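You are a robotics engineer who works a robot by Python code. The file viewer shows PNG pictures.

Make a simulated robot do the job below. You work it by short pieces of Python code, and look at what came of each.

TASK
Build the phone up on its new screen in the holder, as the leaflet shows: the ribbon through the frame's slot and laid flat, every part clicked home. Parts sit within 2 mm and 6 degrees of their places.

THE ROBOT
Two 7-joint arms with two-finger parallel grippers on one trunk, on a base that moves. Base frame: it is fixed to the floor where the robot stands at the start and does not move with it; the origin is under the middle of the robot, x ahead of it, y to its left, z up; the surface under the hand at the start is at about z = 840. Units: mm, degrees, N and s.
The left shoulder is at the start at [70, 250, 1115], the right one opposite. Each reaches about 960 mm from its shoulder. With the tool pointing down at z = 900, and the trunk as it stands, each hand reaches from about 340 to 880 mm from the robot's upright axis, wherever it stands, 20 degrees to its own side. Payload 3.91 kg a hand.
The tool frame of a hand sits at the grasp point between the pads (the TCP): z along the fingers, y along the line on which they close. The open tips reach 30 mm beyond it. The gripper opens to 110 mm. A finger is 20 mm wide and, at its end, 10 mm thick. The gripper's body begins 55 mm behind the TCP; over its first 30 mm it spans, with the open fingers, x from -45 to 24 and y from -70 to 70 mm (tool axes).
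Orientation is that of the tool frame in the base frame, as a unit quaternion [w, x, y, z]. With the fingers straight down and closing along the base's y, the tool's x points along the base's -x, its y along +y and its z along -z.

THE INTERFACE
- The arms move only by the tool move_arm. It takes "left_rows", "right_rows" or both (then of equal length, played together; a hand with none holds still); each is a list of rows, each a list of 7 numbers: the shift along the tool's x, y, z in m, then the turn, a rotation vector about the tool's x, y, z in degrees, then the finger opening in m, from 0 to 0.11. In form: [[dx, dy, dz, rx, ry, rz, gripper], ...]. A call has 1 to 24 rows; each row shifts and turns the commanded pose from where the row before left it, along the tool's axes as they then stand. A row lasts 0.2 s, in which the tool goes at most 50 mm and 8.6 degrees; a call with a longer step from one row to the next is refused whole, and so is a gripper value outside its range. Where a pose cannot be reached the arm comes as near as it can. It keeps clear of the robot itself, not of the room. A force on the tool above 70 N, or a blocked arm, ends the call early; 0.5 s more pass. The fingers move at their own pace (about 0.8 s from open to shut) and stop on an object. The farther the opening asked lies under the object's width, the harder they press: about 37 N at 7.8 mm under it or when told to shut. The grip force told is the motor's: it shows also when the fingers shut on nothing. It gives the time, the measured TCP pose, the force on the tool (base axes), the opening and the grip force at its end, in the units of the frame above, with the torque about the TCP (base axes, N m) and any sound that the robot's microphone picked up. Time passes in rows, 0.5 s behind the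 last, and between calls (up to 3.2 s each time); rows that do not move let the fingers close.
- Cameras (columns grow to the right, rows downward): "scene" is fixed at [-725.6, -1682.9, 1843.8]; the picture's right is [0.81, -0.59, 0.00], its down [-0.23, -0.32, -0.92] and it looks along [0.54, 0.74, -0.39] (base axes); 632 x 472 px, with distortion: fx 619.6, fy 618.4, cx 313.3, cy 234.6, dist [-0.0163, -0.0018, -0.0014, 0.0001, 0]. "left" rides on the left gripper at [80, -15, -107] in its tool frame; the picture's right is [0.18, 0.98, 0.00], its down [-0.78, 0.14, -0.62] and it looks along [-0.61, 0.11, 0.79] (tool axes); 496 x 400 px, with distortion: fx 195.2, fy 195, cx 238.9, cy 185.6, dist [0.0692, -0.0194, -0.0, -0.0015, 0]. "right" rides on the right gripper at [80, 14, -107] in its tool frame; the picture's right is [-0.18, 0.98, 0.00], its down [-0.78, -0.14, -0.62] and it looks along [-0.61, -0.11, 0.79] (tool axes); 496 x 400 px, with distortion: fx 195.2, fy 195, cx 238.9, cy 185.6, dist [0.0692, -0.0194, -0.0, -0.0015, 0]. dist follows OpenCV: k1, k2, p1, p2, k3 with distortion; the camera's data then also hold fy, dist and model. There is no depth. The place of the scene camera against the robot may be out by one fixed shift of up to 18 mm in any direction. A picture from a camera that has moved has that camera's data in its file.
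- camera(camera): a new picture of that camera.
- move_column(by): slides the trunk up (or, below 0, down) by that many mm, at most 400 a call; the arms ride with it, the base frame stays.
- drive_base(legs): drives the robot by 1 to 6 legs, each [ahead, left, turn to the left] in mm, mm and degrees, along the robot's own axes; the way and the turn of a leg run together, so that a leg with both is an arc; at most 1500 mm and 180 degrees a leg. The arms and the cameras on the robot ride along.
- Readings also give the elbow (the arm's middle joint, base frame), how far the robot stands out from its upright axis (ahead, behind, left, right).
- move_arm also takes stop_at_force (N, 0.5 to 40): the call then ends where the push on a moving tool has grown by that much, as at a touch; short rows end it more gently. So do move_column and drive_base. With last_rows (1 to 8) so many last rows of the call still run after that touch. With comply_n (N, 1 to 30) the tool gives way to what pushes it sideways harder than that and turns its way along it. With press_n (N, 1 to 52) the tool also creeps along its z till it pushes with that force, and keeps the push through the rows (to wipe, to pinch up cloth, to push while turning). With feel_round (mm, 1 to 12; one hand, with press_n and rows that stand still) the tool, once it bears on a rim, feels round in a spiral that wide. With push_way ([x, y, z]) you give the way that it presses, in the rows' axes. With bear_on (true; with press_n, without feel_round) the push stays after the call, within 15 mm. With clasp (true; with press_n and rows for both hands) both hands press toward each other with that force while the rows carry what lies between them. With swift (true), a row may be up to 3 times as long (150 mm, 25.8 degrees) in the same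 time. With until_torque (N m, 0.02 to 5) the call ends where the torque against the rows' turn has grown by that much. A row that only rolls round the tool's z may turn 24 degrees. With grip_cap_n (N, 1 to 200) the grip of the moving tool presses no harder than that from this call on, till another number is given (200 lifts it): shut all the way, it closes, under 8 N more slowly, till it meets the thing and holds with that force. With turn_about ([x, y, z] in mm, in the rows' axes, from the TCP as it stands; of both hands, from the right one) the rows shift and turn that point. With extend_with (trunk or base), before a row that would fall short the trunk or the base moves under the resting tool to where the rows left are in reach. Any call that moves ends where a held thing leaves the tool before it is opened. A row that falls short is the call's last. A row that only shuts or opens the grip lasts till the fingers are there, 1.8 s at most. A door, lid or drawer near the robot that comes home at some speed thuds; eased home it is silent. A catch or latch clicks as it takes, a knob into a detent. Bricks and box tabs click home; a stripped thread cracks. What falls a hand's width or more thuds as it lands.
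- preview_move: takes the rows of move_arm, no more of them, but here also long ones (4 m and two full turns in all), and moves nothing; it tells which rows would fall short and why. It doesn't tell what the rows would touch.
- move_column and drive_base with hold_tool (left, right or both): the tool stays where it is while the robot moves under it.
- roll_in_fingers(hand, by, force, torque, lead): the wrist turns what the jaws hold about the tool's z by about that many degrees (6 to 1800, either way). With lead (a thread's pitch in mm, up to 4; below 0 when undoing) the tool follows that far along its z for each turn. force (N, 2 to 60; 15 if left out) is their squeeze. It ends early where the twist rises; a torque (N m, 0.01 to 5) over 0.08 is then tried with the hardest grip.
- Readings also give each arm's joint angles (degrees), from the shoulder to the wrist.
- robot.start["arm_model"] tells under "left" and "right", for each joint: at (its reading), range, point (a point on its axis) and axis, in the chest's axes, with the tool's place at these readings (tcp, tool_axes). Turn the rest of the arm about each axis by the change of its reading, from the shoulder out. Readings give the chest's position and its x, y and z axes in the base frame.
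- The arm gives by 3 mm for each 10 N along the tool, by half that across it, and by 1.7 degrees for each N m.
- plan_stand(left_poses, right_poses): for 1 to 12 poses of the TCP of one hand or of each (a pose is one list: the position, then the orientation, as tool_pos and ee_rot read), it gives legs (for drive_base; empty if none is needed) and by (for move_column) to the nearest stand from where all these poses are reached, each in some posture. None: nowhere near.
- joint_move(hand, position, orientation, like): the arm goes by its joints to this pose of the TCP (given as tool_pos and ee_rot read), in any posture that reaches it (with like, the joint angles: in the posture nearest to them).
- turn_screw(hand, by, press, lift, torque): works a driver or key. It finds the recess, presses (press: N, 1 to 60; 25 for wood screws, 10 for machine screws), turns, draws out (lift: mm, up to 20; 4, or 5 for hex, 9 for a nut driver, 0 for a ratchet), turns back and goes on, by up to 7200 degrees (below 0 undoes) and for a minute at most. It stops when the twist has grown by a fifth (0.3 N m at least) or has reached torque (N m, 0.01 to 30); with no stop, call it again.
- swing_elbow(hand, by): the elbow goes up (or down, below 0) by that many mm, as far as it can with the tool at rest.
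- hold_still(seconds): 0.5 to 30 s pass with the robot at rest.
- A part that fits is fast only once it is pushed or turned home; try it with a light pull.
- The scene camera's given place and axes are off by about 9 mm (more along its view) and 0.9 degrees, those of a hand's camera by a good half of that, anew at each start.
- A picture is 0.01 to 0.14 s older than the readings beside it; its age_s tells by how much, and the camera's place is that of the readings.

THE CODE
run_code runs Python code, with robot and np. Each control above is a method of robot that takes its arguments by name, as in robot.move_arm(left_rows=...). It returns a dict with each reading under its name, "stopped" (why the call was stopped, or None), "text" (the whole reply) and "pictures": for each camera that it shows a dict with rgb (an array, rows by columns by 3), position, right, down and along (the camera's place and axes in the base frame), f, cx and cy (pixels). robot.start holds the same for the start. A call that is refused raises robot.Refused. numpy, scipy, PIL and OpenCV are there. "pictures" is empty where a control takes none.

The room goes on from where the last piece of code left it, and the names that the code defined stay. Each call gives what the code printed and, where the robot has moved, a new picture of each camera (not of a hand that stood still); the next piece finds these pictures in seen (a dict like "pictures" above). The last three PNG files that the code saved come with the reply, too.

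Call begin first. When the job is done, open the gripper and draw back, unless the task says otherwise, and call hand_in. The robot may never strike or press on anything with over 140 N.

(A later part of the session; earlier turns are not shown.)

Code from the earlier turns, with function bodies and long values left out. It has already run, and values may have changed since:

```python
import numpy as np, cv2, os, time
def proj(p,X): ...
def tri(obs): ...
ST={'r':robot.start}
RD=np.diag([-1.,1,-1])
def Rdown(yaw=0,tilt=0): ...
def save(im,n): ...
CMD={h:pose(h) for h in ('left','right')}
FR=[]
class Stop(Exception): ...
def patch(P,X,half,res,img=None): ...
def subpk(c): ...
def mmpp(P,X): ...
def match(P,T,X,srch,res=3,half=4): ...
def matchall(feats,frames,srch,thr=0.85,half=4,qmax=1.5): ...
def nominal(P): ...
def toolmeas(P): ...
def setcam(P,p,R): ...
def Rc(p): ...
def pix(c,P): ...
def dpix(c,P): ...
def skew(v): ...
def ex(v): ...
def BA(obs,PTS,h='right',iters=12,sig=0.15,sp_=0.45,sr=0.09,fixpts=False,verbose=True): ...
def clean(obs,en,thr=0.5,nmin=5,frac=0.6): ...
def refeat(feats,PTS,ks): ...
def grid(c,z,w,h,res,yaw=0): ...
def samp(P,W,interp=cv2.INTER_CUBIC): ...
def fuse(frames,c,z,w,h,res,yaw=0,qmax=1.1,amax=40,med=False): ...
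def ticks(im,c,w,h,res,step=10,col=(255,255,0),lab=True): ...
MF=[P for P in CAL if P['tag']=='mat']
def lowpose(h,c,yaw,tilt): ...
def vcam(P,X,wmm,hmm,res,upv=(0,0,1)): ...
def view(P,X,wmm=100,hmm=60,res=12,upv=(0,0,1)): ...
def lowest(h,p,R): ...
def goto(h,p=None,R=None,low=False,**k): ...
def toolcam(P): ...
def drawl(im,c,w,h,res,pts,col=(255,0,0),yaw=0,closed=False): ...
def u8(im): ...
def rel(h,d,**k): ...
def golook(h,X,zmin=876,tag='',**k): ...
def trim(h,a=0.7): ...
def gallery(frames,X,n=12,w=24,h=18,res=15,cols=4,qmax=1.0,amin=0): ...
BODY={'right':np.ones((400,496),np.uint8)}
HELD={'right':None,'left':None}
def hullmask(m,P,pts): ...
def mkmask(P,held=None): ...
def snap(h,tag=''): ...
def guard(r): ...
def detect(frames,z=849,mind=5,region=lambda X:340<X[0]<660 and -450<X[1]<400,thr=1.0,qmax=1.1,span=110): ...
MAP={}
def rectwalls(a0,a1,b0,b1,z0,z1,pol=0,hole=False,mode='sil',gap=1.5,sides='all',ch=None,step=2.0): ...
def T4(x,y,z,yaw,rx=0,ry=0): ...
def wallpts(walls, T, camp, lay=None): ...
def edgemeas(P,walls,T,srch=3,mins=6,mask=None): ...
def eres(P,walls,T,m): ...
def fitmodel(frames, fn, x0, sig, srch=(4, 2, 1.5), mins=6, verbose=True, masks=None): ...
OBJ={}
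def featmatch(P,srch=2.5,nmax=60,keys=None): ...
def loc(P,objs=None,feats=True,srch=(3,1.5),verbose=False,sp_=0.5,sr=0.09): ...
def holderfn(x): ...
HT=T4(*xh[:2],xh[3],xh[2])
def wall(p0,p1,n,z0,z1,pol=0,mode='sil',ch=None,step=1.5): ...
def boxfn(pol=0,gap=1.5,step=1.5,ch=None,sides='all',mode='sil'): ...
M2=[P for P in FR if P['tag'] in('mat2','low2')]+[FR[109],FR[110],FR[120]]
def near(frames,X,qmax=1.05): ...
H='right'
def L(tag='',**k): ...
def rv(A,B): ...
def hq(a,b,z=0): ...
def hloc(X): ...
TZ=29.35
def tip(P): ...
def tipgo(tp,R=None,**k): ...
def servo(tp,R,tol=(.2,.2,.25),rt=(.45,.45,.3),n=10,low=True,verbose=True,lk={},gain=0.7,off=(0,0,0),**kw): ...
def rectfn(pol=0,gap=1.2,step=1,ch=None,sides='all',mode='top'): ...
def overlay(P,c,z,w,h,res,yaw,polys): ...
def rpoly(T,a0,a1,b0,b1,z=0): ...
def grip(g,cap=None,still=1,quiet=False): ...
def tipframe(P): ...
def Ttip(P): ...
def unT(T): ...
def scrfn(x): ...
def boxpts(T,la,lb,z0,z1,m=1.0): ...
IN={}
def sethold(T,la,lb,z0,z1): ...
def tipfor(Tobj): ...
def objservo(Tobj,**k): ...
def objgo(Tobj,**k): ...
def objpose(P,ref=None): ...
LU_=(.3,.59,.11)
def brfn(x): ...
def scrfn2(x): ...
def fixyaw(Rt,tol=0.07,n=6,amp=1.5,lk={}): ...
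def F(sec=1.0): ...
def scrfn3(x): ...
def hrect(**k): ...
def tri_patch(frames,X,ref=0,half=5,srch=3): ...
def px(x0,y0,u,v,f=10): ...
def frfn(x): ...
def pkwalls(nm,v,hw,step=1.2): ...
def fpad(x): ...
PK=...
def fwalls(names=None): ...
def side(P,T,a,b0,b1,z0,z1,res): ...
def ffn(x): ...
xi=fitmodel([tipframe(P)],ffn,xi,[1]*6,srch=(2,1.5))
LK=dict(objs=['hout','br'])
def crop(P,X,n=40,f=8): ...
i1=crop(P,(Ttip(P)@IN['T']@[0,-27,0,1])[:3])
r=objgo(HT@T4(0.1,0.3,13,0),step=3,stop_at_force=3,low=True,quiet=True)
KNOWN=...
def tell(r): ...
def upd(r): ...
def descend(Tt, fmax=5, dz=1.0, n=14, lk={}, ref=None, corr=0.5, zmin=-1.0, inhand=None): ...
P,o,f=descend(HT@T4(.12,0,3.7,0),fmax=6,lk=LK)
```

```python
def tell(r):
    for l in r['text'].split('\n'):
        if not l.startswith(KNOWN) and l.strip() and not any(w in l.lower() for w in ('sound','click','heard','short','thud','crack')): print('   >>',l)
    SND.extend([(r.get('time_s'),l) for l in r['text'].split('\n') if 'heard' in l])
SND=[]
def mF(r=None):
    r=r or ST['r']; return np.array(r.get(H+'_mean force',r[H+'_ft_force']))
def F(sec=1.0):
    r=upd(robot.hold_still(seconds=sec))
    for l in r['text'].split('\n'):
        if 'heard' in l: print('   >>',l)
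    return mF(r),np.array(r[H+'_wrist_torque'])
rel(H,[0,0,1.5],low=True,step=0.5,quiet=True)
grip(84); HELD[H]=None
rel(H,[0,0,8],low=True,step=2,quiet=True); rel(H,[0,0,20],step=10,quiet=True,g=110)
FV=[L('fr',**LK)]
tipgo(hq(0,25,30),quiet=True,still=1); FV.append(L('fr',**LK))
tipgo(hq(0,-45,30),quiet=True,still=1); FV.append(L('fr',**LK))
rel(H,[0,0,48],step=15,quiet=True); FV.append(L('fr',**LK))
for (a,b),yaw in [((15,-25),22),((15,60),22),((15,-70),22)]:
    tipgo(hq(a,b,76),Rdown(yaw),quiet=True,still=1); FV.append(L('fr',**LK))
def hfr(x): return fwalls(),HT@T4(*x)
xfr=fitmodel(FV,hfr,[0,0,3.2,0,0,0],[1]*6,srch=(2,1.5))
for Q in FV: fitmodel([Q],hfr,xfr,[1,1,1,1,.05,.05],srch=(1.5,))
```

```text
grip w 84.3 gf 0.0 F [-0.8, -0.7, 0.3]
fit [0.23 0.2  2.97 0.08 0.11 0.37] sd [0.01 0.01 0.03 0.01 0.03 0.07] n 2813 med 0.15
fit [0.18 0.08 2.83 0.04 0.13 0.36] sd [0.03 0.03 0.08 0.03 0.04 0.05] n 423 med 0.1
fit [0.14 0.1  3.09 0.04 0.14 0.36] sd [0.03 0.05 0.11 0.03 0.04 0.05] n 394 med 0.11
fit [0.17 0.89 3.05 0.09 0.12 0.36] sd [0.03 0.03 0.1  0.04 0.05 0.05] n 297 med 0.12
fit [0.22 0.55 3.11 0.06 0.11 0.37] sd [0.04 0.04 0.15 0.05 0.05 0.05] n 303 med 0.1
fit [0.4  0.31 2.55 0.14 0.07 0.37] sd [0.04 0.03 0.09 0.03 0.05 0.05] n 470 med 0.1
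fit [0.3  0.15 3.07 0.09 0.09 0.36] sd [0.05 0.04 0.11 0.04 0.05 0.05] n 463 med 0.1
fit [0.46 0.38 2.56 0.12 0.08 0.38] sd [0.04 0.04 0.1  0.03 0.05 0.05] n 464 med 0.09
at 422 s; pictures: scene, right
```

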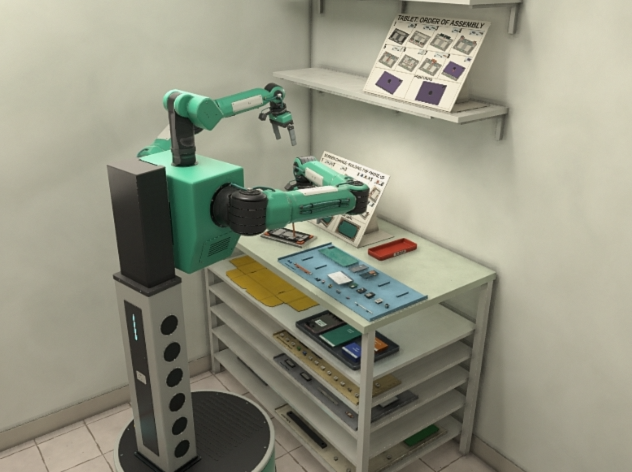

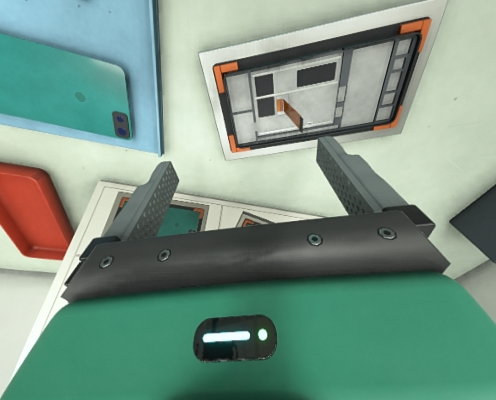

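```python
OBJ['frame']=(fwalls(),HT@T4(.2,.12,3.05,.06))
LK=dict(objs=['hout','frame'],feats=False)
for Q in FV: loc(Q,**LK)
xfr=fitmodel(FV,hfr,[.2,.12,3.05,.06,0,0],[1,1,1,1,0,0],srch=(1.5,)); FT=HT@T4(*xfr); OBJ['frame']=(fwalls(),FT); FY=unT(FT)[3]
def fq(a,b,z=0): return FT[:3,:3]@np.array([a,b,z])+FT[:3,3]
def floc(X): return (np.array(X)-FT[:3,3])@FT[:3,:3]
tipgo(fq(0,-50,75),Rdown(FY),g=0,quiet=True,grip_cap_n=20)
tipgo(fq(0,-50,46),step=10,quiet=True)
ims=[]
def arc(th,r=48): return fq(0,-27.5+r*np.cos(np.radians(th))-9,r*np.sin(np.radians(th)))
for th in (90,75,60,45):
    r=tipgo(arc(th),step=3,low=True,stop_at_force=5,quiet=True,still=3); P=L('rib',**LK); print(th,floc(tip(P)),mF(),r['stopped'])
    ims.append(crop(P,fq(0,-5,15),60,3))
save(np.hstack(ims),'a.png')
```

```text
fit [0.21 0.12 3.06 0.08 0.   0.  ] sd [0.01 0.01 0.02 0.01 0.   0.  ] n 2814 med 0.1
90 [ -1.3  -35.46  50.31] [-0.22  0.58  0.21] None
75 [ -1.15 -23.66  50.9 ] [-0.37 -0.3   4.1 ] None
   >> stopped in row 4 (right hand): the force on the tool changed by as much as was asked; the commanded pose now lies on the row's line, as far along as the tool got
60 [ -0.74 -21.52  50.61] [-0.8 -2.2  2.2] stopped in row 4 (right hand): the force on the tool changed by as much as was asked; the commanded pose now lies on the row's line, as far along as the tool got
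   >> stopped in row 4 (right hand): the force on the tool changed by as much as was asked; the commanded pose now lies on the row's line, as far along as the tool got
45 [ -1.05 -18.19  50.11] [-0.5 -2.6  3.9] stopped in row 4 (right hand): the force on the tool changed by as much as was asked; the commanded pose now lies on the row's line, as far along as the tool got
at 431 s; pictures: scene, right, a.png
```

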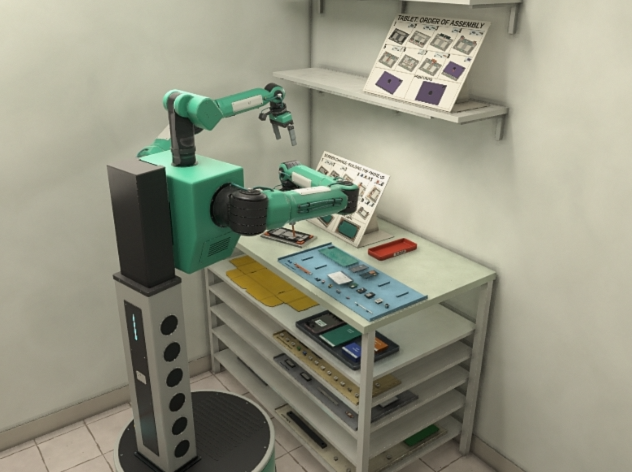

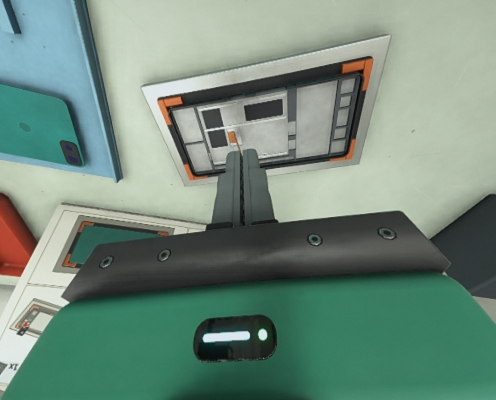

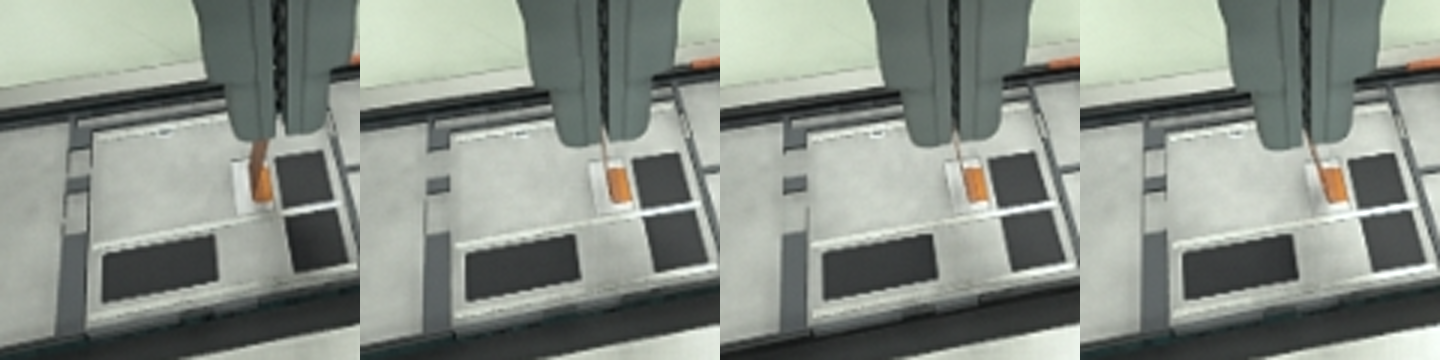

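```python
print(ST['r']['right_gripper_width'],ST['r']['right_grasp_force'])
i0=crop(P,fq(0,-15,30),40,6)
grip(24); P=L('rib',**LK); print(floc(tip(P)),mF()); i1=crop(P,fq(0,-15,30),40,6)
rel(H,[0,0,28],step=5,quiet=True); grip(60)
tipgo(fq(15,40,76),quiet=True,still=1); P1=L('rib',**LK); tipgo(fq(15,-70,76),quiet=True,still=1); P2=L('rib',**LK)
save(np.vstack([np.hstack([i0,i1]),np.hstack([crop(P1,fq(0,-22,30),40,6),crop(P2,fq(0,-22,30),40,6)])]),'a.png')
```

```text
0.7 31.3
grip w 23.5 gf 0.0 F [-0.9, -0.3, -1.2]
[ -0.45 -18.48  50.49] [-0.4  -0.62 -0.09]
grip w 59.5 gf 0.1 F [0.2, 0.4, 0.2]
at 437 s; pictures: scene, right, a.png
```

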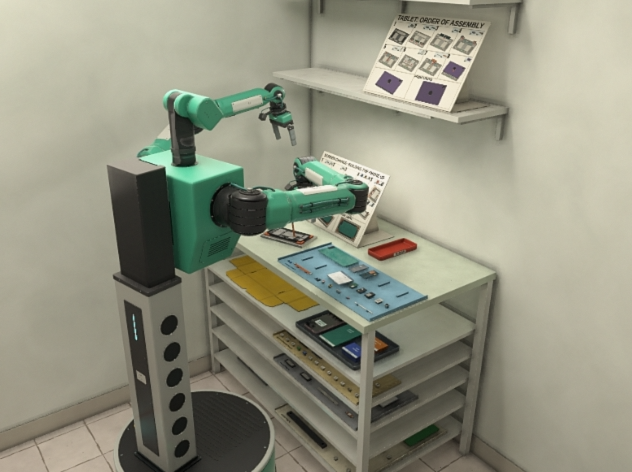

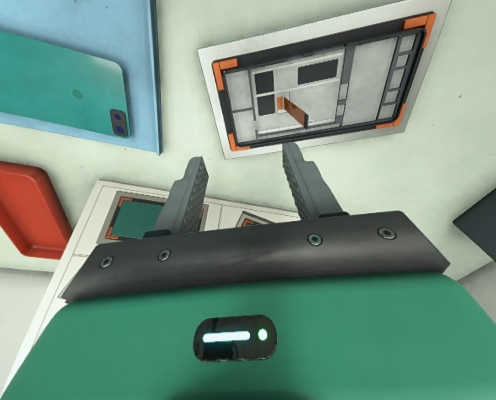

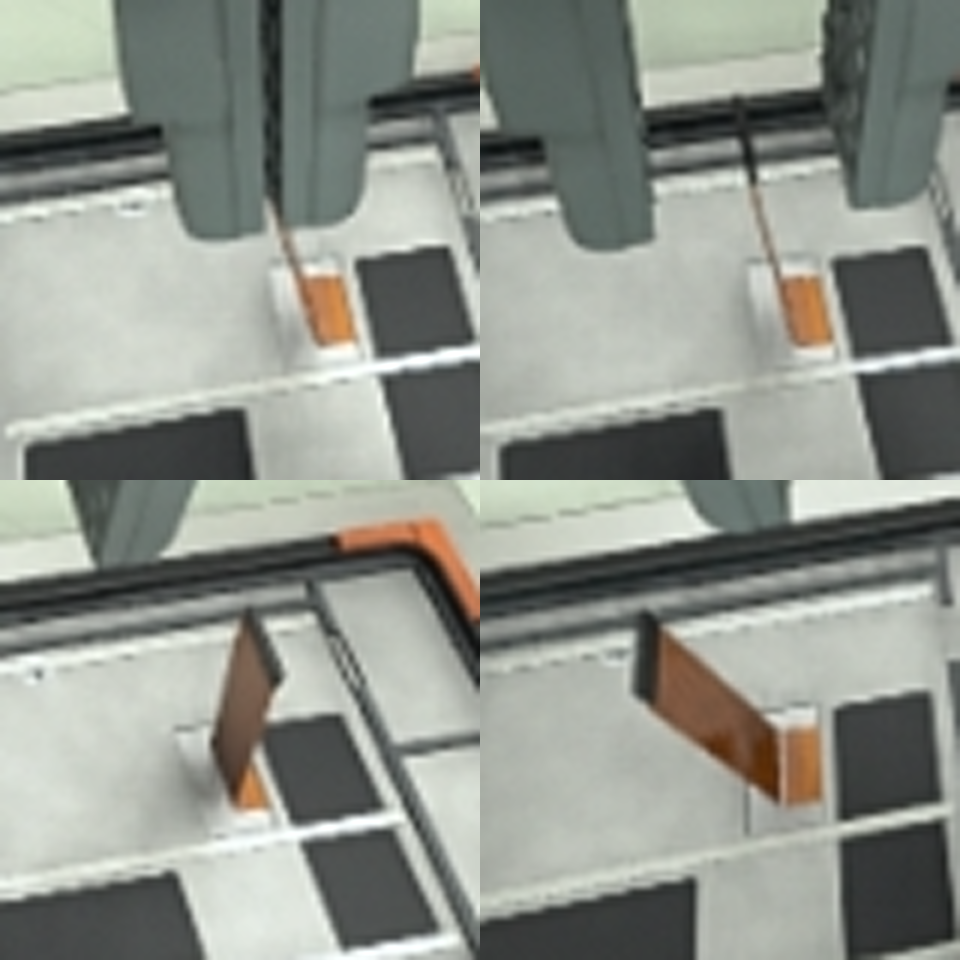

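```python
fitmodel([P1,P2],hfr,xfr,[1,1,1,1,1,1],srch=(1.5,))
grip(0,20,still=4); assert ST['r']['right_gripper_width']<0.3
tipgo(fq(0,-50,75),quiet=True); tipgo(fq(0,-50,46),step=10,quiet=True); trim(H,.7)
ims=[]
for th in (80,65,50,35,20):
    r=tipgo(arc(th,46),step=3,low=True,stop_at_force=5,quiet=True,still=3); P=L('rib',**LK); print(th,floc(tip(P)),mF(),r['stopped'])
    ims.append(crop(P,fq(0,0,15),50,3))
    if r['stopped']: break
save(np.hstack(ims),'a.png')
```

```text
fit [ 0.41  0.17  2.96  0.09 -0.05  0.27] sd [0.03 0.02 0.05 0.03 0.05 0.11] n 936 med 0.1
grip w 0.0 gf 28.9 F [0.9, 0.1, -0.7]
80 [  1.13 -28.67  44.7 ] [-0.53  0.02 -0.03] None
65 [  0.75 -16.61  40.48] [ 0.16  0.24 -0.21] None
50 [ 0.86 -7.02 34.3 ] [-0.19  0.03  0.28] None
35 [ 1.45  0.91 25.54] [ 0.21 -0.24 -0.11] None
20 [ 1.59  6.02 14.48] [-0.24  0.01 -0.21] None
at 452 s; pictures: scene, right, a.png
```

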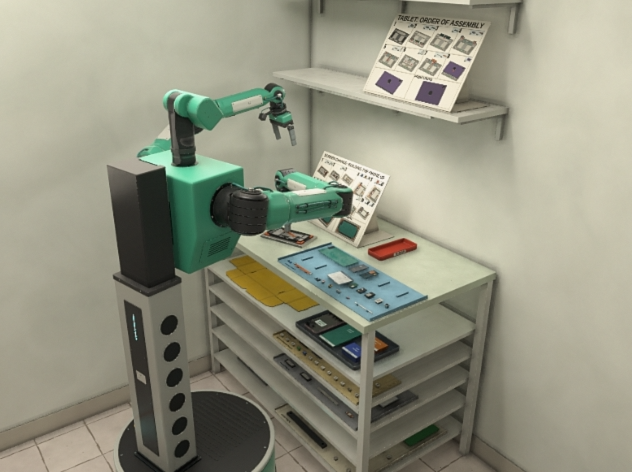

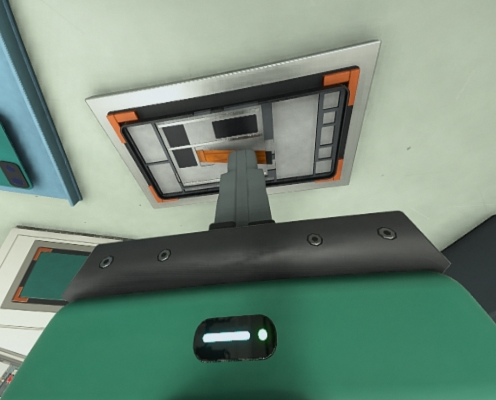

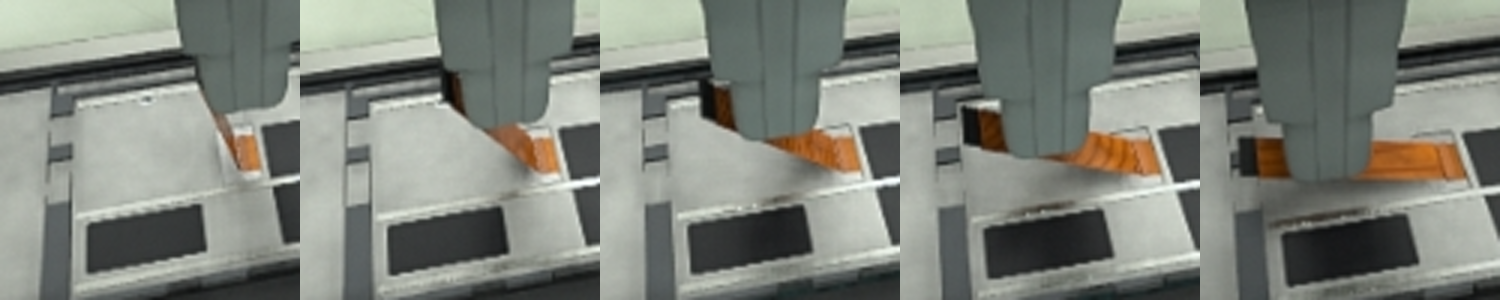

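```python
P=servo(fq(1.5,11.5,9),Rdown(FY),tol=(.7,.7,1),lk=LK)
def press(fmax=8,dz=1.0,n=16,lk=None,zmin=-2,stop_on_sound=False):
    lk=LK if lk is None else lk; n0=len(SND)
    for k in range(n):
        r=rel(H,[0,0,-dz],low=True,step=0.6,quiet=True,still=3); f=mF(); P=L(**lk); t_=floc(tip(P))
        print('  ',t_,'F',f@FT[:3,:3])
        if f[2]>fmax or t_[2]<zmin or (stop_on_sound and len(SND)>n0): break
    return P
rel(H,[0,0,-4],low=True,step=1,quiet=True,stop_at_force=3)
P=press(6)
rel(H,[0,0,25],low=True,step=4,quiet=True)
tipgo(fq(35,15,25),quiet=True,still=1); P=L('rib',**LK)
save(np.vstack([u8(samp(P,grid(fq(0,0)[:2],FT[2,3]+.5,90,40,14,FY))[0])]),'a.png')
```

```text
servo n 2 err [-0.05  0.33  0.09  0.45 -0.31  0.12] (629, 0.15, 0, 0) F [-0.4, 0.6, -0.8]
   [ 1.3  11.41  4.61] F [-0.17 -0.09 -0.02]
   [ 1.13 11.37  3.44] F [-0.21 -0.13  0.13]
   [ 0.59 11.14  2.39] F [-0.11 -0.29  0.32]
   [ 0.22 11.16  1.24] F [0.09 0.28 0.05]
   [ 0.86 11.42  0.67] F [-0.32 -0.32  1.43]
   [ 0.86 11.42  0.61] F [-1.22 -0.93  2.8 ]
   [ 0.87 11.43  0.58] F [ 0.13 -0.53  4.75]
   [ 0.88 11.44  0.52] F [-1.55 -1.61  6.82]
at 465 s; pictures: scene, right, a.png
```

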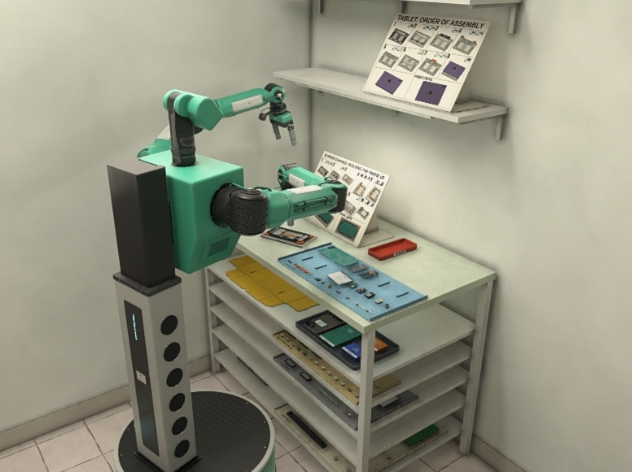

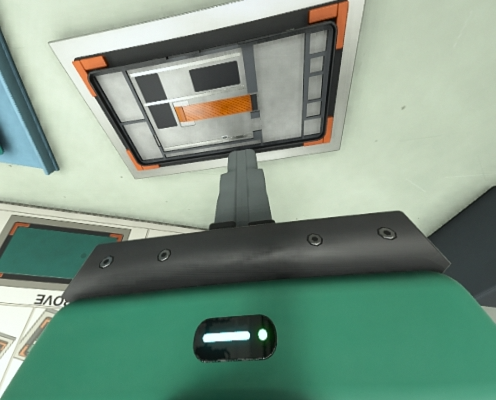

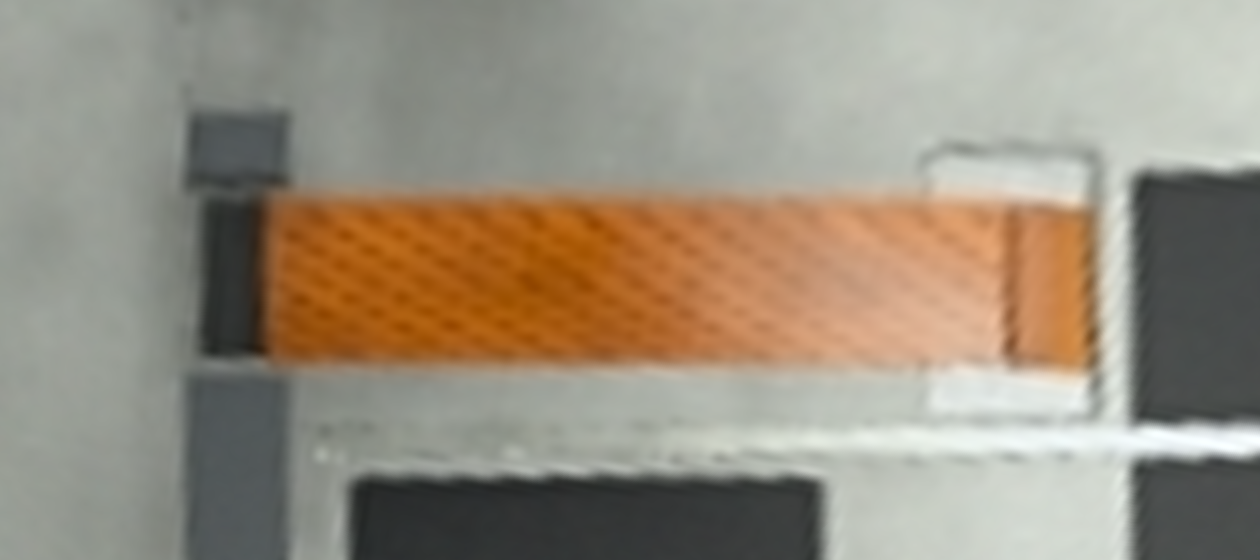

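```python
Pa=P
tipgo(fq(0,10,25),Rdown(FY-90),g=110,quiet=True,still=1); Pb=L('rib',**LK)
def frect(**k):
    f=rectfn(**k)
    def fn(x):
        w,T=f(x); return w,FT@T
    return fn
fitmodel([Pa,Pb],frect(pol=1,gap=1,sides=('b1','b0'),ch=(1,0,0)),[0,28.4,.8,0,11,4.5],[0,1,2,0,0,1],srch=(2,1.5))
FV+= [Pa,Pb]
def LM(tag='m3',**k): return L(tag,objs=[],**k)
M3=[]
tipgo([440,60,900],Rdown(-90),quiet=True); trim(H,.6)
for y in (10,-140,-200,-290,-400):
    tipgo([403,y-22,878],quiet=True,still=1); M3.append(LM()); print(M3[-1]['q'],end='')
tipgo([466,-440,878],quiet=True,still=1); M3.append(LM())
tipgo([480,-400,880],Rdown(0),quiet=True,still=1); M3.append(LM())
tipgo([480,-290,878],quiet=True,still=1); M3.append(LM())
tipgo([480,-180,878],quiet=True,still=1); M3.append(LM())
for y in (-380,-290,-200,-130,10):
    tipgo([422,y,878],quiet=True,still=1); M3.append(LM()); print(M3[-1]['q'],end='')
```

```text
fit [ 0.   28.34  0.65  0.   11.    4.72] sd [0.   0.07 0.37 0.   0.   0.14] n 38 med 0.1
(0, 0, 22, 0.07)(0, 0, 24, 0.07)(0, 0, 25, 0.09)(0, 0, 23, 0.05)(0, 0, 13, 0.11)(0, 0, 22, 0.1)(0, 0, 27, 0.12)(0, 0, 20, 0.08)(0, 0, 22, 0.06)(0, 0, 20, 0.04)
at 489 s; pictures: scene, right
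```

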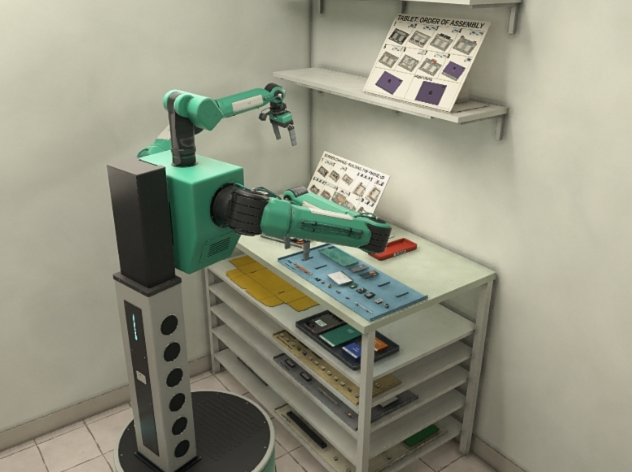

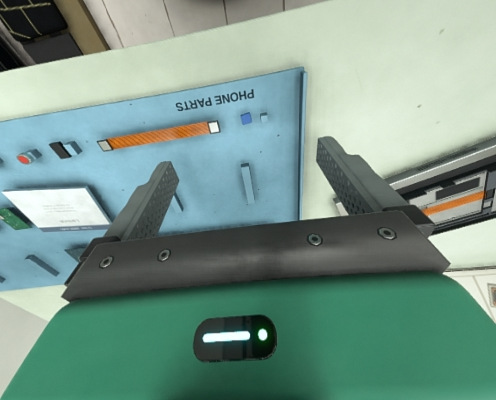

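```python
def addfeats(frames,allframes,z=846,thr=0.25,region=lambda X:345<X[0]<640 and -450<X[1]<120,zr=(838,860),nmin=3):
    fe=detect(frames,z=z,thr=thr,region=region,qmax=1.0); A=np.array([m['X'] for m in MAP.values()]); n=0
    for i,X in fe:
        if np.linalg.norm(A[:,:2]-X[:2],axis=1).min()<3: continue
        T,m=patch(FR[i],X,4,3)
        if m.min()==0: continue
        o=[(FR[i],proj(FR[i],X)[0])]
        for P in allframes:
            uv=proj(P,X)[0]
            if P['id']==i or not(3<uv[0]<492 and 3<uv[1]<280) or mmpp(P,X)>1.2: continue
            r=match(P,T,X,4)
            if r and r[1]>0.87: o.append((P,proj(P,r[0])[0]))
        n0=len(o)
        while len(o)>=nmin:
            Y,e=tri(o); e=np.linalg.norm(e,axis=1)
            if e.max()<0.4: break
            o.pop(int(np.argmax(e)))
        if len(o)>=nmin+1 and len(o)>=0.7*n0 and zr[0]<Y[2]<zr[1] and np.ptp([P['position'][:2] for P,_ in o],axis=0).max()>50:
            MAP[max(MAP)+1]=dict(X=Y,fs={P['id']:uv for P,uv in o}); A=np.vstack([A,Y]); n+=1
    print('added',n,'total',len(MAP))
t=time.time(); addfeats(M3,M3+M2); print(time.time()-t)
MM=M2+M3
save(np.vstack([gallery(MM,X,4,amin=25,w=24,h=20) for X in [(468,-428,854),(402,-217,853),(406,-308,847),(402,-262,853)]]),'a.png')
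```

```text
added 68 total 195
40.26303243637085
at 489 s; pictures: a.png
```

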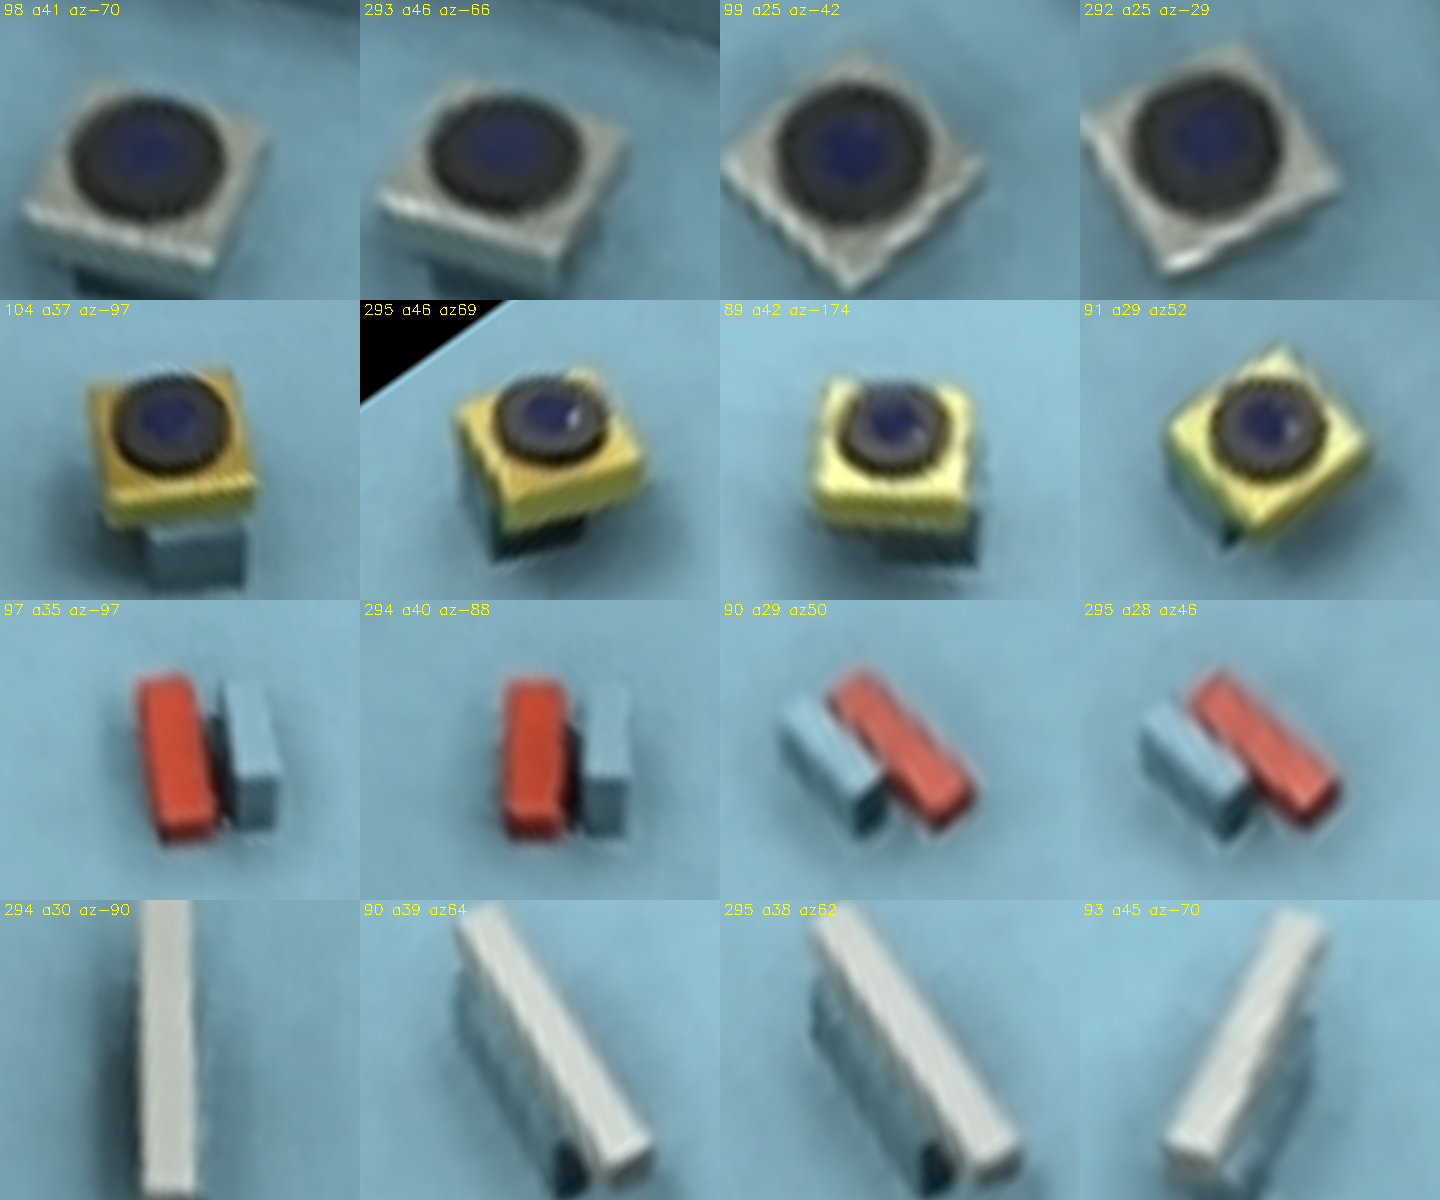

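```python
def circwalls(r,z0,z1,pol,n=16,mode='top',ch=LU_,cx=0,cy=0):
    W=[]
    for k in range(n):
        a=2*np.pi*k/n; nn=np.array([np.cos(a),np.sin(a)]); t=np.array([-nn[1],nn[0]])*r*np.pi/n*.5; c=np.array([cx,cy])+r*nn
        W.append(wall(c-t,c+t,nn,z0,z1,pol,mode,ch,5))
    return W
def circfn(pol,mode='back',ch=LU_):
    return lambda x:(circwalls(x[3],0,0,pol,mode=mode,ch=ch),T4(x[0],x[1],x[2],0))
PART={}
def fitpart(nm,x0,pol,frames=None,ch=LU_,mode='top',sig=(2,2,2,4,1,1),gap=1.2,q=1.1,sides='all',srch=(3,1.5)):
    print(nm,end=' '); x=fitmodel(near(MM if frames is None else frames,x0[:3],q),rectfn(pol,gap,1,ch,sides,mode),x0,sig,srch=srch,mins=4); return x
PART['cam1']=fitpart('cam1',[469.3,-425.5,855,0,13,13],0)
print('lens',end=' ');fitmodel(near(MM,(468,-426,856)),circfn(1),[469.3,-425.5,856.5,5.2],[2,2,2,1],srch=(3,1.5))
PART['cam2']=fitpart('cam2',[402.3,-216.7,854.7,0,10,10],0)
print('lens',end=' ');fitmodel(near(MM,(402,-216,856)),circfn(1),[402.3,-216.7,856,4],[2,2,2,1],srch=(3,1.5))
PART['cam3']=fitpart('cam3',[402,19,849.3,5,8,8],0)
PART['ear']=fitpart('ear',[402.3,-150.7,848,0,15,9],1,mode='back')
print('motor red',end=' ');xm=fitmodel(near(MM,(401,-180,855)),circfn(1,'top'),[401,-179.5,854.5,3.3],[2,2,2,1],srch=(3,1.5))
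PART['pkey']=fitpart('pkey',[406.3,-308,848,0,4,12],1,mode='back',gap=.8)
PART['vkey']=fitpart('vkey',[402.5,-261.5,854.5,0,3.6,24],-1,gap=.8)
print('first survey')
fitpart('pkey0',[401.3,-304,854.5,0,3.8,12],1,MF,mode='back',gap=.8,q=1.2)
fitpart('vkey0',[401.5,-256.5,854.5,0,3.6,24],-1,MF,gap=.8,q=1.2)
fitpart('ear0',[403.3,-135.5,854.5,0,15,9],1,MF,mode='back',q=1.2)
fitpart('cam30',[404.3,35,854.5,0,8,8],1,MF,mode='back',q=1.2)
Po=[P for P in FR if P['tag']=='oops']
save(np.vstack([np.hstack([crop(Q,X,30,8) for Q,X in ((Po[0],(401,-376,853)),(Po[1],(401,-376,853)),(Po[3],(401,-376,853)))]),np.hstack([crop(Q,X,40,6) for Q,X in ((Po[0],(401,-330,853)),(Po[1],(401,-330,853)),(Po[2],(401,-330,853)))])]),'a.png')
```

```text
cam1 fit [ 469.02 -424.44  854.33    1.     12.29   11.85] sd [0.06 0.09 0.19 0.58 0.1  0.11] n 196 med 0.27
lens fit [ 469.14 -424.71  856.53    5.  ] sd [0.07 0.11 0.4  0.1 ] n 64 med 0.07
cam2 fit [ 402.41 -217.11  854.36    2.51    9.38    9.38] sd [0.03 0.03 0.05 0.45 0.06 0.06] n 377 med 0.38
lens fit [ 402.54 -217.22  855.75    3.86] sd [0.03 0.03 0.06 0.03] n 229 med 0.12
cam3 fit [399.62  17.5  847.76   6.86   8.33   8.6 ] sd [0.04 0.04 0.09 0.77 0.08 0.1 ] n 175 med 0.18
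ear fit [ 401.98 -151.57  847.86    0.39   14.94    9.  ] sd [0.03 0.03 0.09 0.33 0.08 0.08] n 260 med 0.09
motor red fit [ 402.01 -179.17  854.96    3.27] sd [0.02 0.02 0.05 0.02] n 370 med 0.12
pkey fit [ 405.5  -307.85  846.89   -0.52    5.98   12.36] sd [0.03 0.06 0.15 0.52 0.08 0.17] n 179 med 0.22
vkey fit [ 402.79 -262.13  854.86    0.96    3.27   23.5 ] sd [0.01 0.04 0.04 0.11 0.02 0.09] n 624 med 0.09
first survey
pkey0 fit [ 401.66 -303.2   855.15    0.25    3.43   11.68] sd [0.06 0.12 0.33 0.71 0.2  0.29] n 52 med 0.07
vkey0 fit [ 402.   -256.67  854.95   -0.47    3.3    23.47] sd [0.01 0.05 0.05 0.12 0.03 0.11] n 452 med 0.09
ear0 fit [ 403.07 -134.92  854.85   -0.58   14.85    9.24] sd [0.05 0.04 0.12 0.44 0.14 0.13] n 144 med 0.09
cam30 fit [404.42  35.24 854.26  -0.71   7.78   7.86] sd [0.06 0.08 0.19 1.19 0.18 0.21] n 69 med 0.14
at 489 s; pictures: a.png
```

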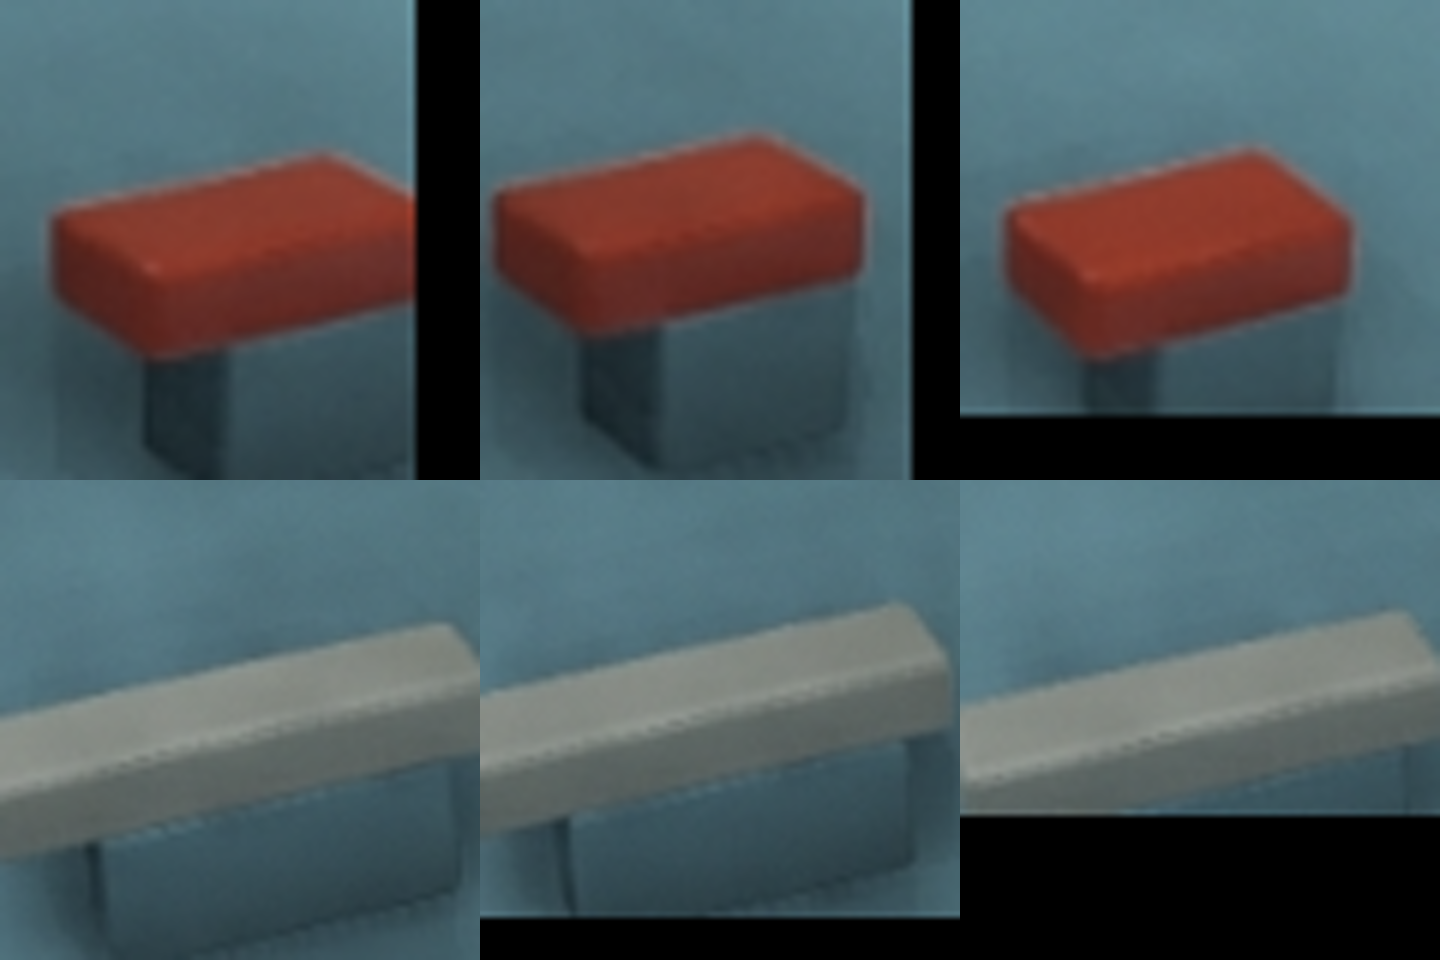

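```python
GY=-0.33
def dropfeats(c,ra,rb=None,zmin=0):
    rb=ra if rb is None else rb
    for k in [k for k,m in MAP.items() if abs(m['X'][0]-c[0])<ra and abs(m['X'][1]-c[1])<rb and m['X'][2]>zmin]: del MAP[k]
LKM=dict(objs=[])
def hover(TG,g,h=25,via=895):
    # TG: wanted frame of the middle between the pads' tips
    R=TG[:3,:3]@RD; tp=TG[:3,3]-TG[:3,:3]@[0,GY,0]
    cur=CMD[H][0]+CMD[H][1][:,2]*TZ
    if np.linalg.norm((cur-tp)[:2])>15 or np.abs(rv(R,CMD[H][1])).max()>8:
        if cur[2]<via-12: rel(H,[0,0,via-cur[2]],step=12,quiet=True)
        tipgo([tp[0],tp[1],max(via,tp[2]+h)],R,g=g,quiet=True,step=30,astep=6); trim(H,.6)
    tipgo(tp+[0,0,h],R,g=g,low=True,step=12,quiet=True)
def tservo(TG,dz=0,**k): return servo(TG[:3,3]+[0,0,dz],TG[:3,:3]@RD,off=(0,GY,0),**k)
def approach(TG,g,clear,lk=LKM,tol=(.4,.3,.2),**k):
    # clear: height over the grasp at which the tips are above the part
    hover(TG,g,clear+6); P=tservo(TG,clear+3,tol=(.6,.6,.8),lk=lk,verbose=False)
    r=rel(H,[0,0,-(clear+2)],low=True,step=1.5,stop_at_force=3,quiet=True)
    if r['stopped']: raise Stop('touched on the way down')
    return tservo(TG,tol=tol,lk=lk,**k)
TP=T4(402.5,-217.17,851.0,2.5); TG=TP@T4(0,-3,1.9,-90)
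P=approach(TG,17,3.5)
def zoom(P,X,n=24,f=14): return crop(P,X,n,f)
save(zoom(P,TP[:3,3]),'a.png')
```

```text
servo n 2 err [-0.16  0.07  0.1   0.06 -0.1   0.  ] (0, 0, 25, 0.12) F [-0.5, -1.0, -0.3]
at 498 s; pictures: scene, right, a.png
```

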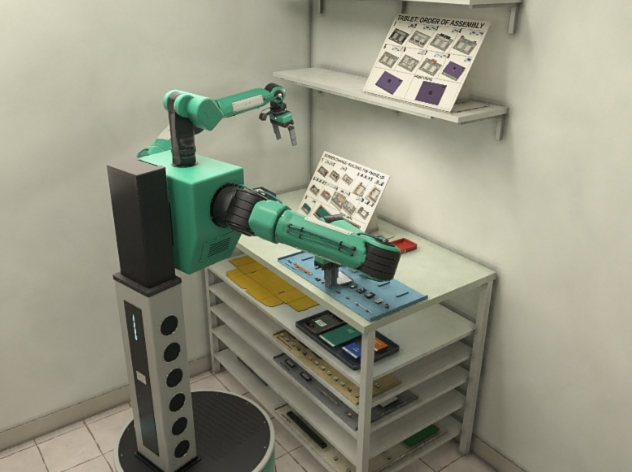

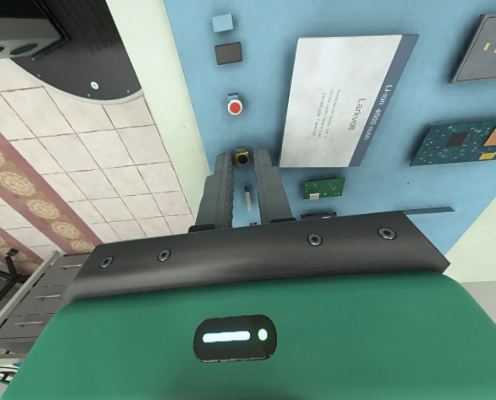

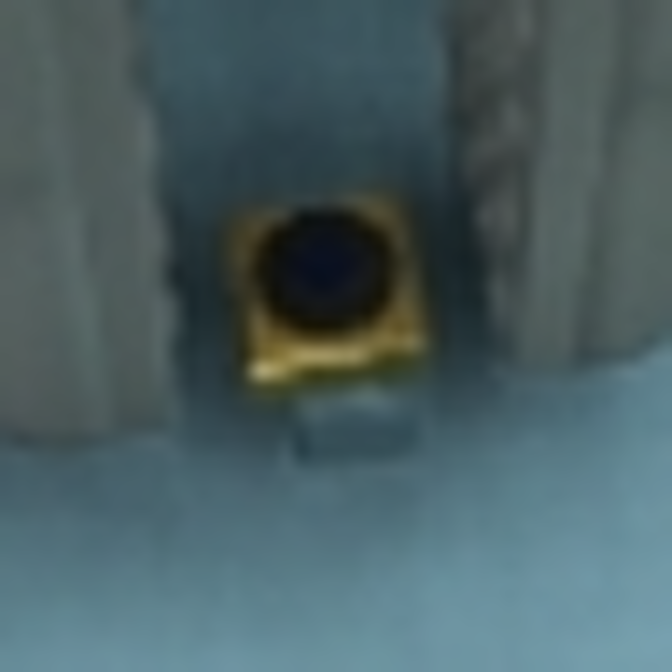

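```python
def shut(cap=7.5,n=6):
    w0=None
    for k in range(n):
        r=grip(0,cap,still=2,quiet=True); w=r[H+'_gripper_width']
        if w0 is not None and abs(w-w0)<0.15 and r[H+'_grasp_force']>0.5*cap: break
        w0=w
    print('shut w',w,'gf',r[H+'_grasp_force'],'F',mF())
def nomask(P):
    Q=tipframe(P); Q['mask']=BODY[H]; return Q
def lensfit(P,x0,zl,r,pol=1):
    x=fitmodel([nomask(P)],circfn(pol,'top'),[x0[0],x0[1],x0[2]+zl,r],[1,1,0,.3],srch=(2,1.5),mins=3); return x
Pb=P; print('before',unT(np.linalg.inv(Ttip(Pb))@TP)); lensfit(Pb,unT(np.linalg.inv(Ttip(Pb))@TP),4.6,3.86)
shut(7.5); P=LM(); x0=unT(np.linalg.inv(Ttip(P))@TP); print(x0); lensfit(P,x0,4.6,3.86); i0=zoom(P,tip(P))
rel(H,[0,0,8],low=True,step=2,quiet=True); P=LM(); xl=lensfit(P,x0,4.6,3.86); print(ST['r']['right_gripper_width'])
save(np.hstack([i0,zoom(P,tip(P))]),'a.png')
```

```text
before [-3.16 -0.26 -1.8  90.   -0.1  -0.06]
fit [-3.19 -0.32  2.8   3.96] sd [0.1  0.09 0.   0.07] n 32 med 0.13
shut w 9.0 gf 19.5 F [-0.01  0.03  0.16]
[-3.1  -0.33 -1.99 90.04  0.11  0.02]
fit [-2.75 -0.6   2.61  4.17] sd [0.1  0.11 0.   0.07] n 32 med 0.2
fit [-2.75 -0.74  2.61  4.17] sd [0.11 0.1  0.   0.07] n 32 med 0.18
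9.0
at 501 s; pictures: scene, right, a.png
```

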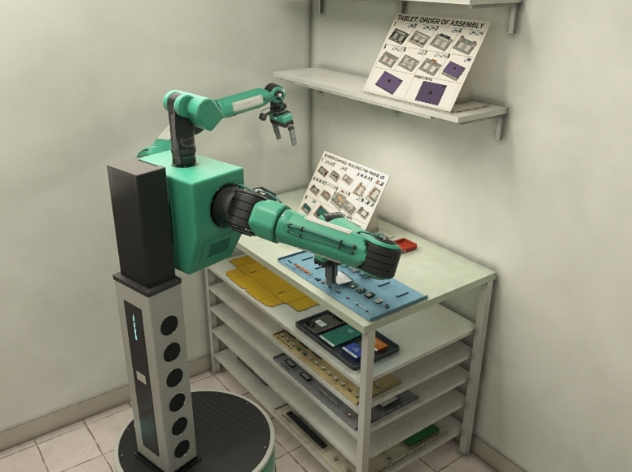

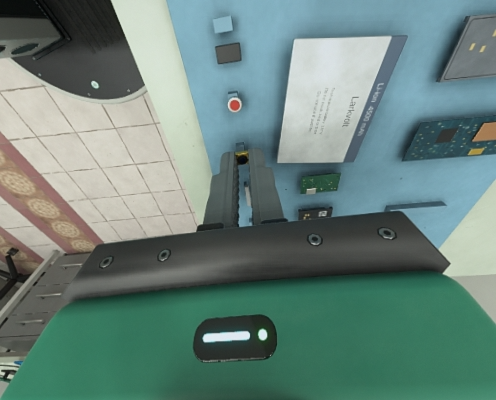

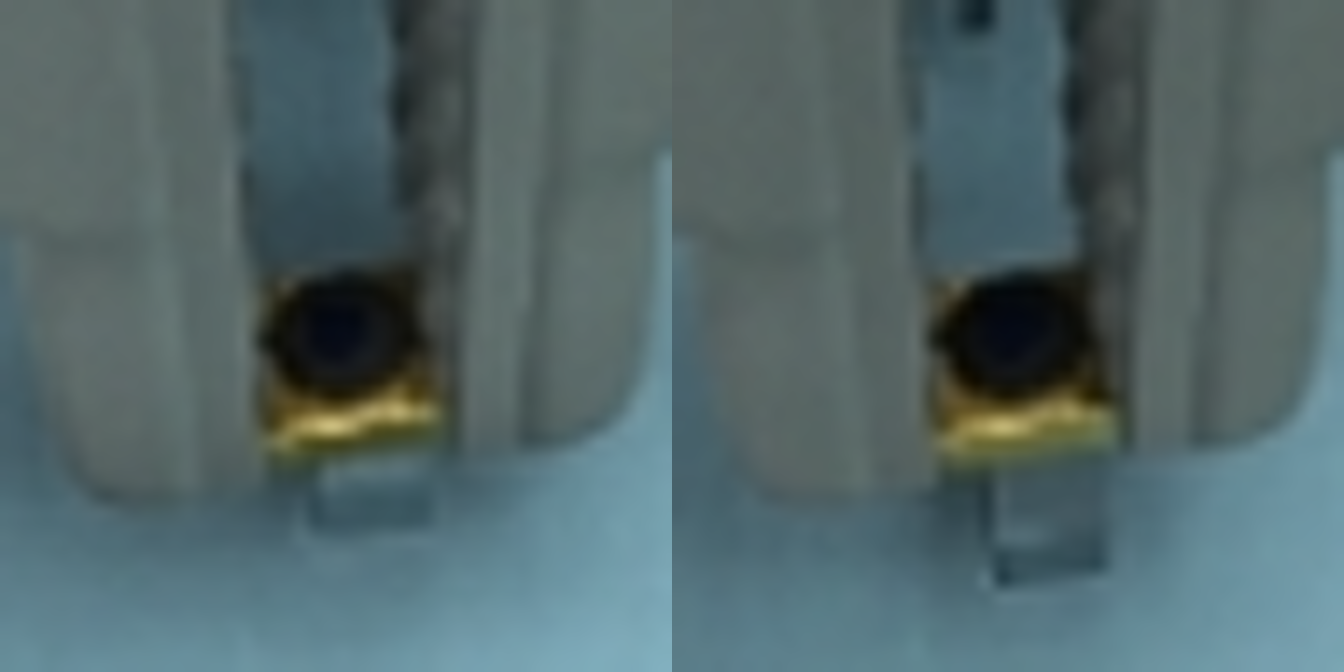

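```python
dropfeats((402.5,-217),9,zmin=847)
sethold(T4(-2.95,GY,-2.0,90),10,10,0,5)
def pc(nm,z=0): v=PK[nm]; return FT@T4((v[0]+v[1])/2,(v[2]+v[3])/2,z,0)
def carry(Tt,h=14,via=897):
    tp,R=tipfor(Tt); cur=CMD[H][0]+CMD[H][1][:,2]*TZ
    if cur[2]<via-3: rel(H,[0,0,via-cur[2]],step=10,quiet=True)
    tipgo([tp[0],tp[1],via],R,quiet=True,step=25,astep=4); trim(H,.6)
    tipgo(tp+[0,0,h],R,low=True,step=8,quiet=True)
def up_(Tt,dz): T=Tt.copy(); T[2,3]+=dz; return T
def descend(Tt,fmax=4,dz=0.8,n=14,lk=None,corr=0.5,zmin=-1.0,after=0):
    lk=LK if lk is None else lk
    P=L(**lk); o=objpose(P,Tt); f=np.zeros(3); n0=len(SND); cnt=0
    for k in range(n):
        d=np.array([-o[0]*corr,-o[1]*corr,0])*(1 if f[2]<1.5 else 0); d[:2]=np.clip(d[:2],-.4,.4)
        r=rel(H,Tt[:3,:3]@d+[0,0,-dz],low=True,step=0.5,quiet=True,still=3); f=mF(); P=L(**lk); o=objpose(P,Tt)
        print('  ',o,'F',f@Tt[:3,:3])
        if len(SND)>n0: cnt+=1
        if f[2]>fmax or o[2]<zmin or cnt>after: break
    return P,o,f
Tt=pc('cam2'); carry(Tt,11)
P=objservo(up_(Tt,8),tol=(.4,.4,.7),lk=LK,gain=.6); print(P['sd']); lensfit(P,x0,4.6,3.86)
rel(H,[0,0,-3.5],low=True,step=1,quiet=True,stop_at_force=3)
P=objservo(up_(Tt,3.3),tol=(.22,.22,.5),lk=LK,gain=.5)
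i0=zoom(P,tip(P))
P,o,f=descend(Tt)
save(np.hstack([i0,zoom(P,tip(P))]),'a.png')
```

```text
servo n 3 err [-0.15  0.22 -0.52  0.24  0.08  0.12] (143, 0.18, 0, 0) F [0.7, -1.2, 0.9]
[0.07 0.11 0.18]
fit [-2.9  -0.47  2.61  3.96] sd [0.1  0.1  0.   0.07] n 32 med 0.16
  servo n 3 err [-0.18 -0.04 -0.39  0.24  0.05  0.09] (135, 0.18, 0, 0) F [0.5, 0.5, -0.4]
   [-0.18 -0.52  1.99 -0.12 -0.09  0.27] F [ 0.21 -0.23  0.34]
   [ 0.19 -0.29  0.98 -0.13 -0.09  0.24] F [ 0.02 -0.05  0.37]
   [ 0.2  -0.28  0.96 -0.13 -0.08  0.24] F [-0.03  0.08  0.04]
   [ 0.05 -0.25  0.78 -0.12 -0.09  0.26] F [-0.7  -0.55  2.82]
   [ 0.09 -0.27  0.7  -0.14 -0.1   0.23] F [-1.38 -0.64  5.15]
at 518 s; pictures: scene, right, a.png
```

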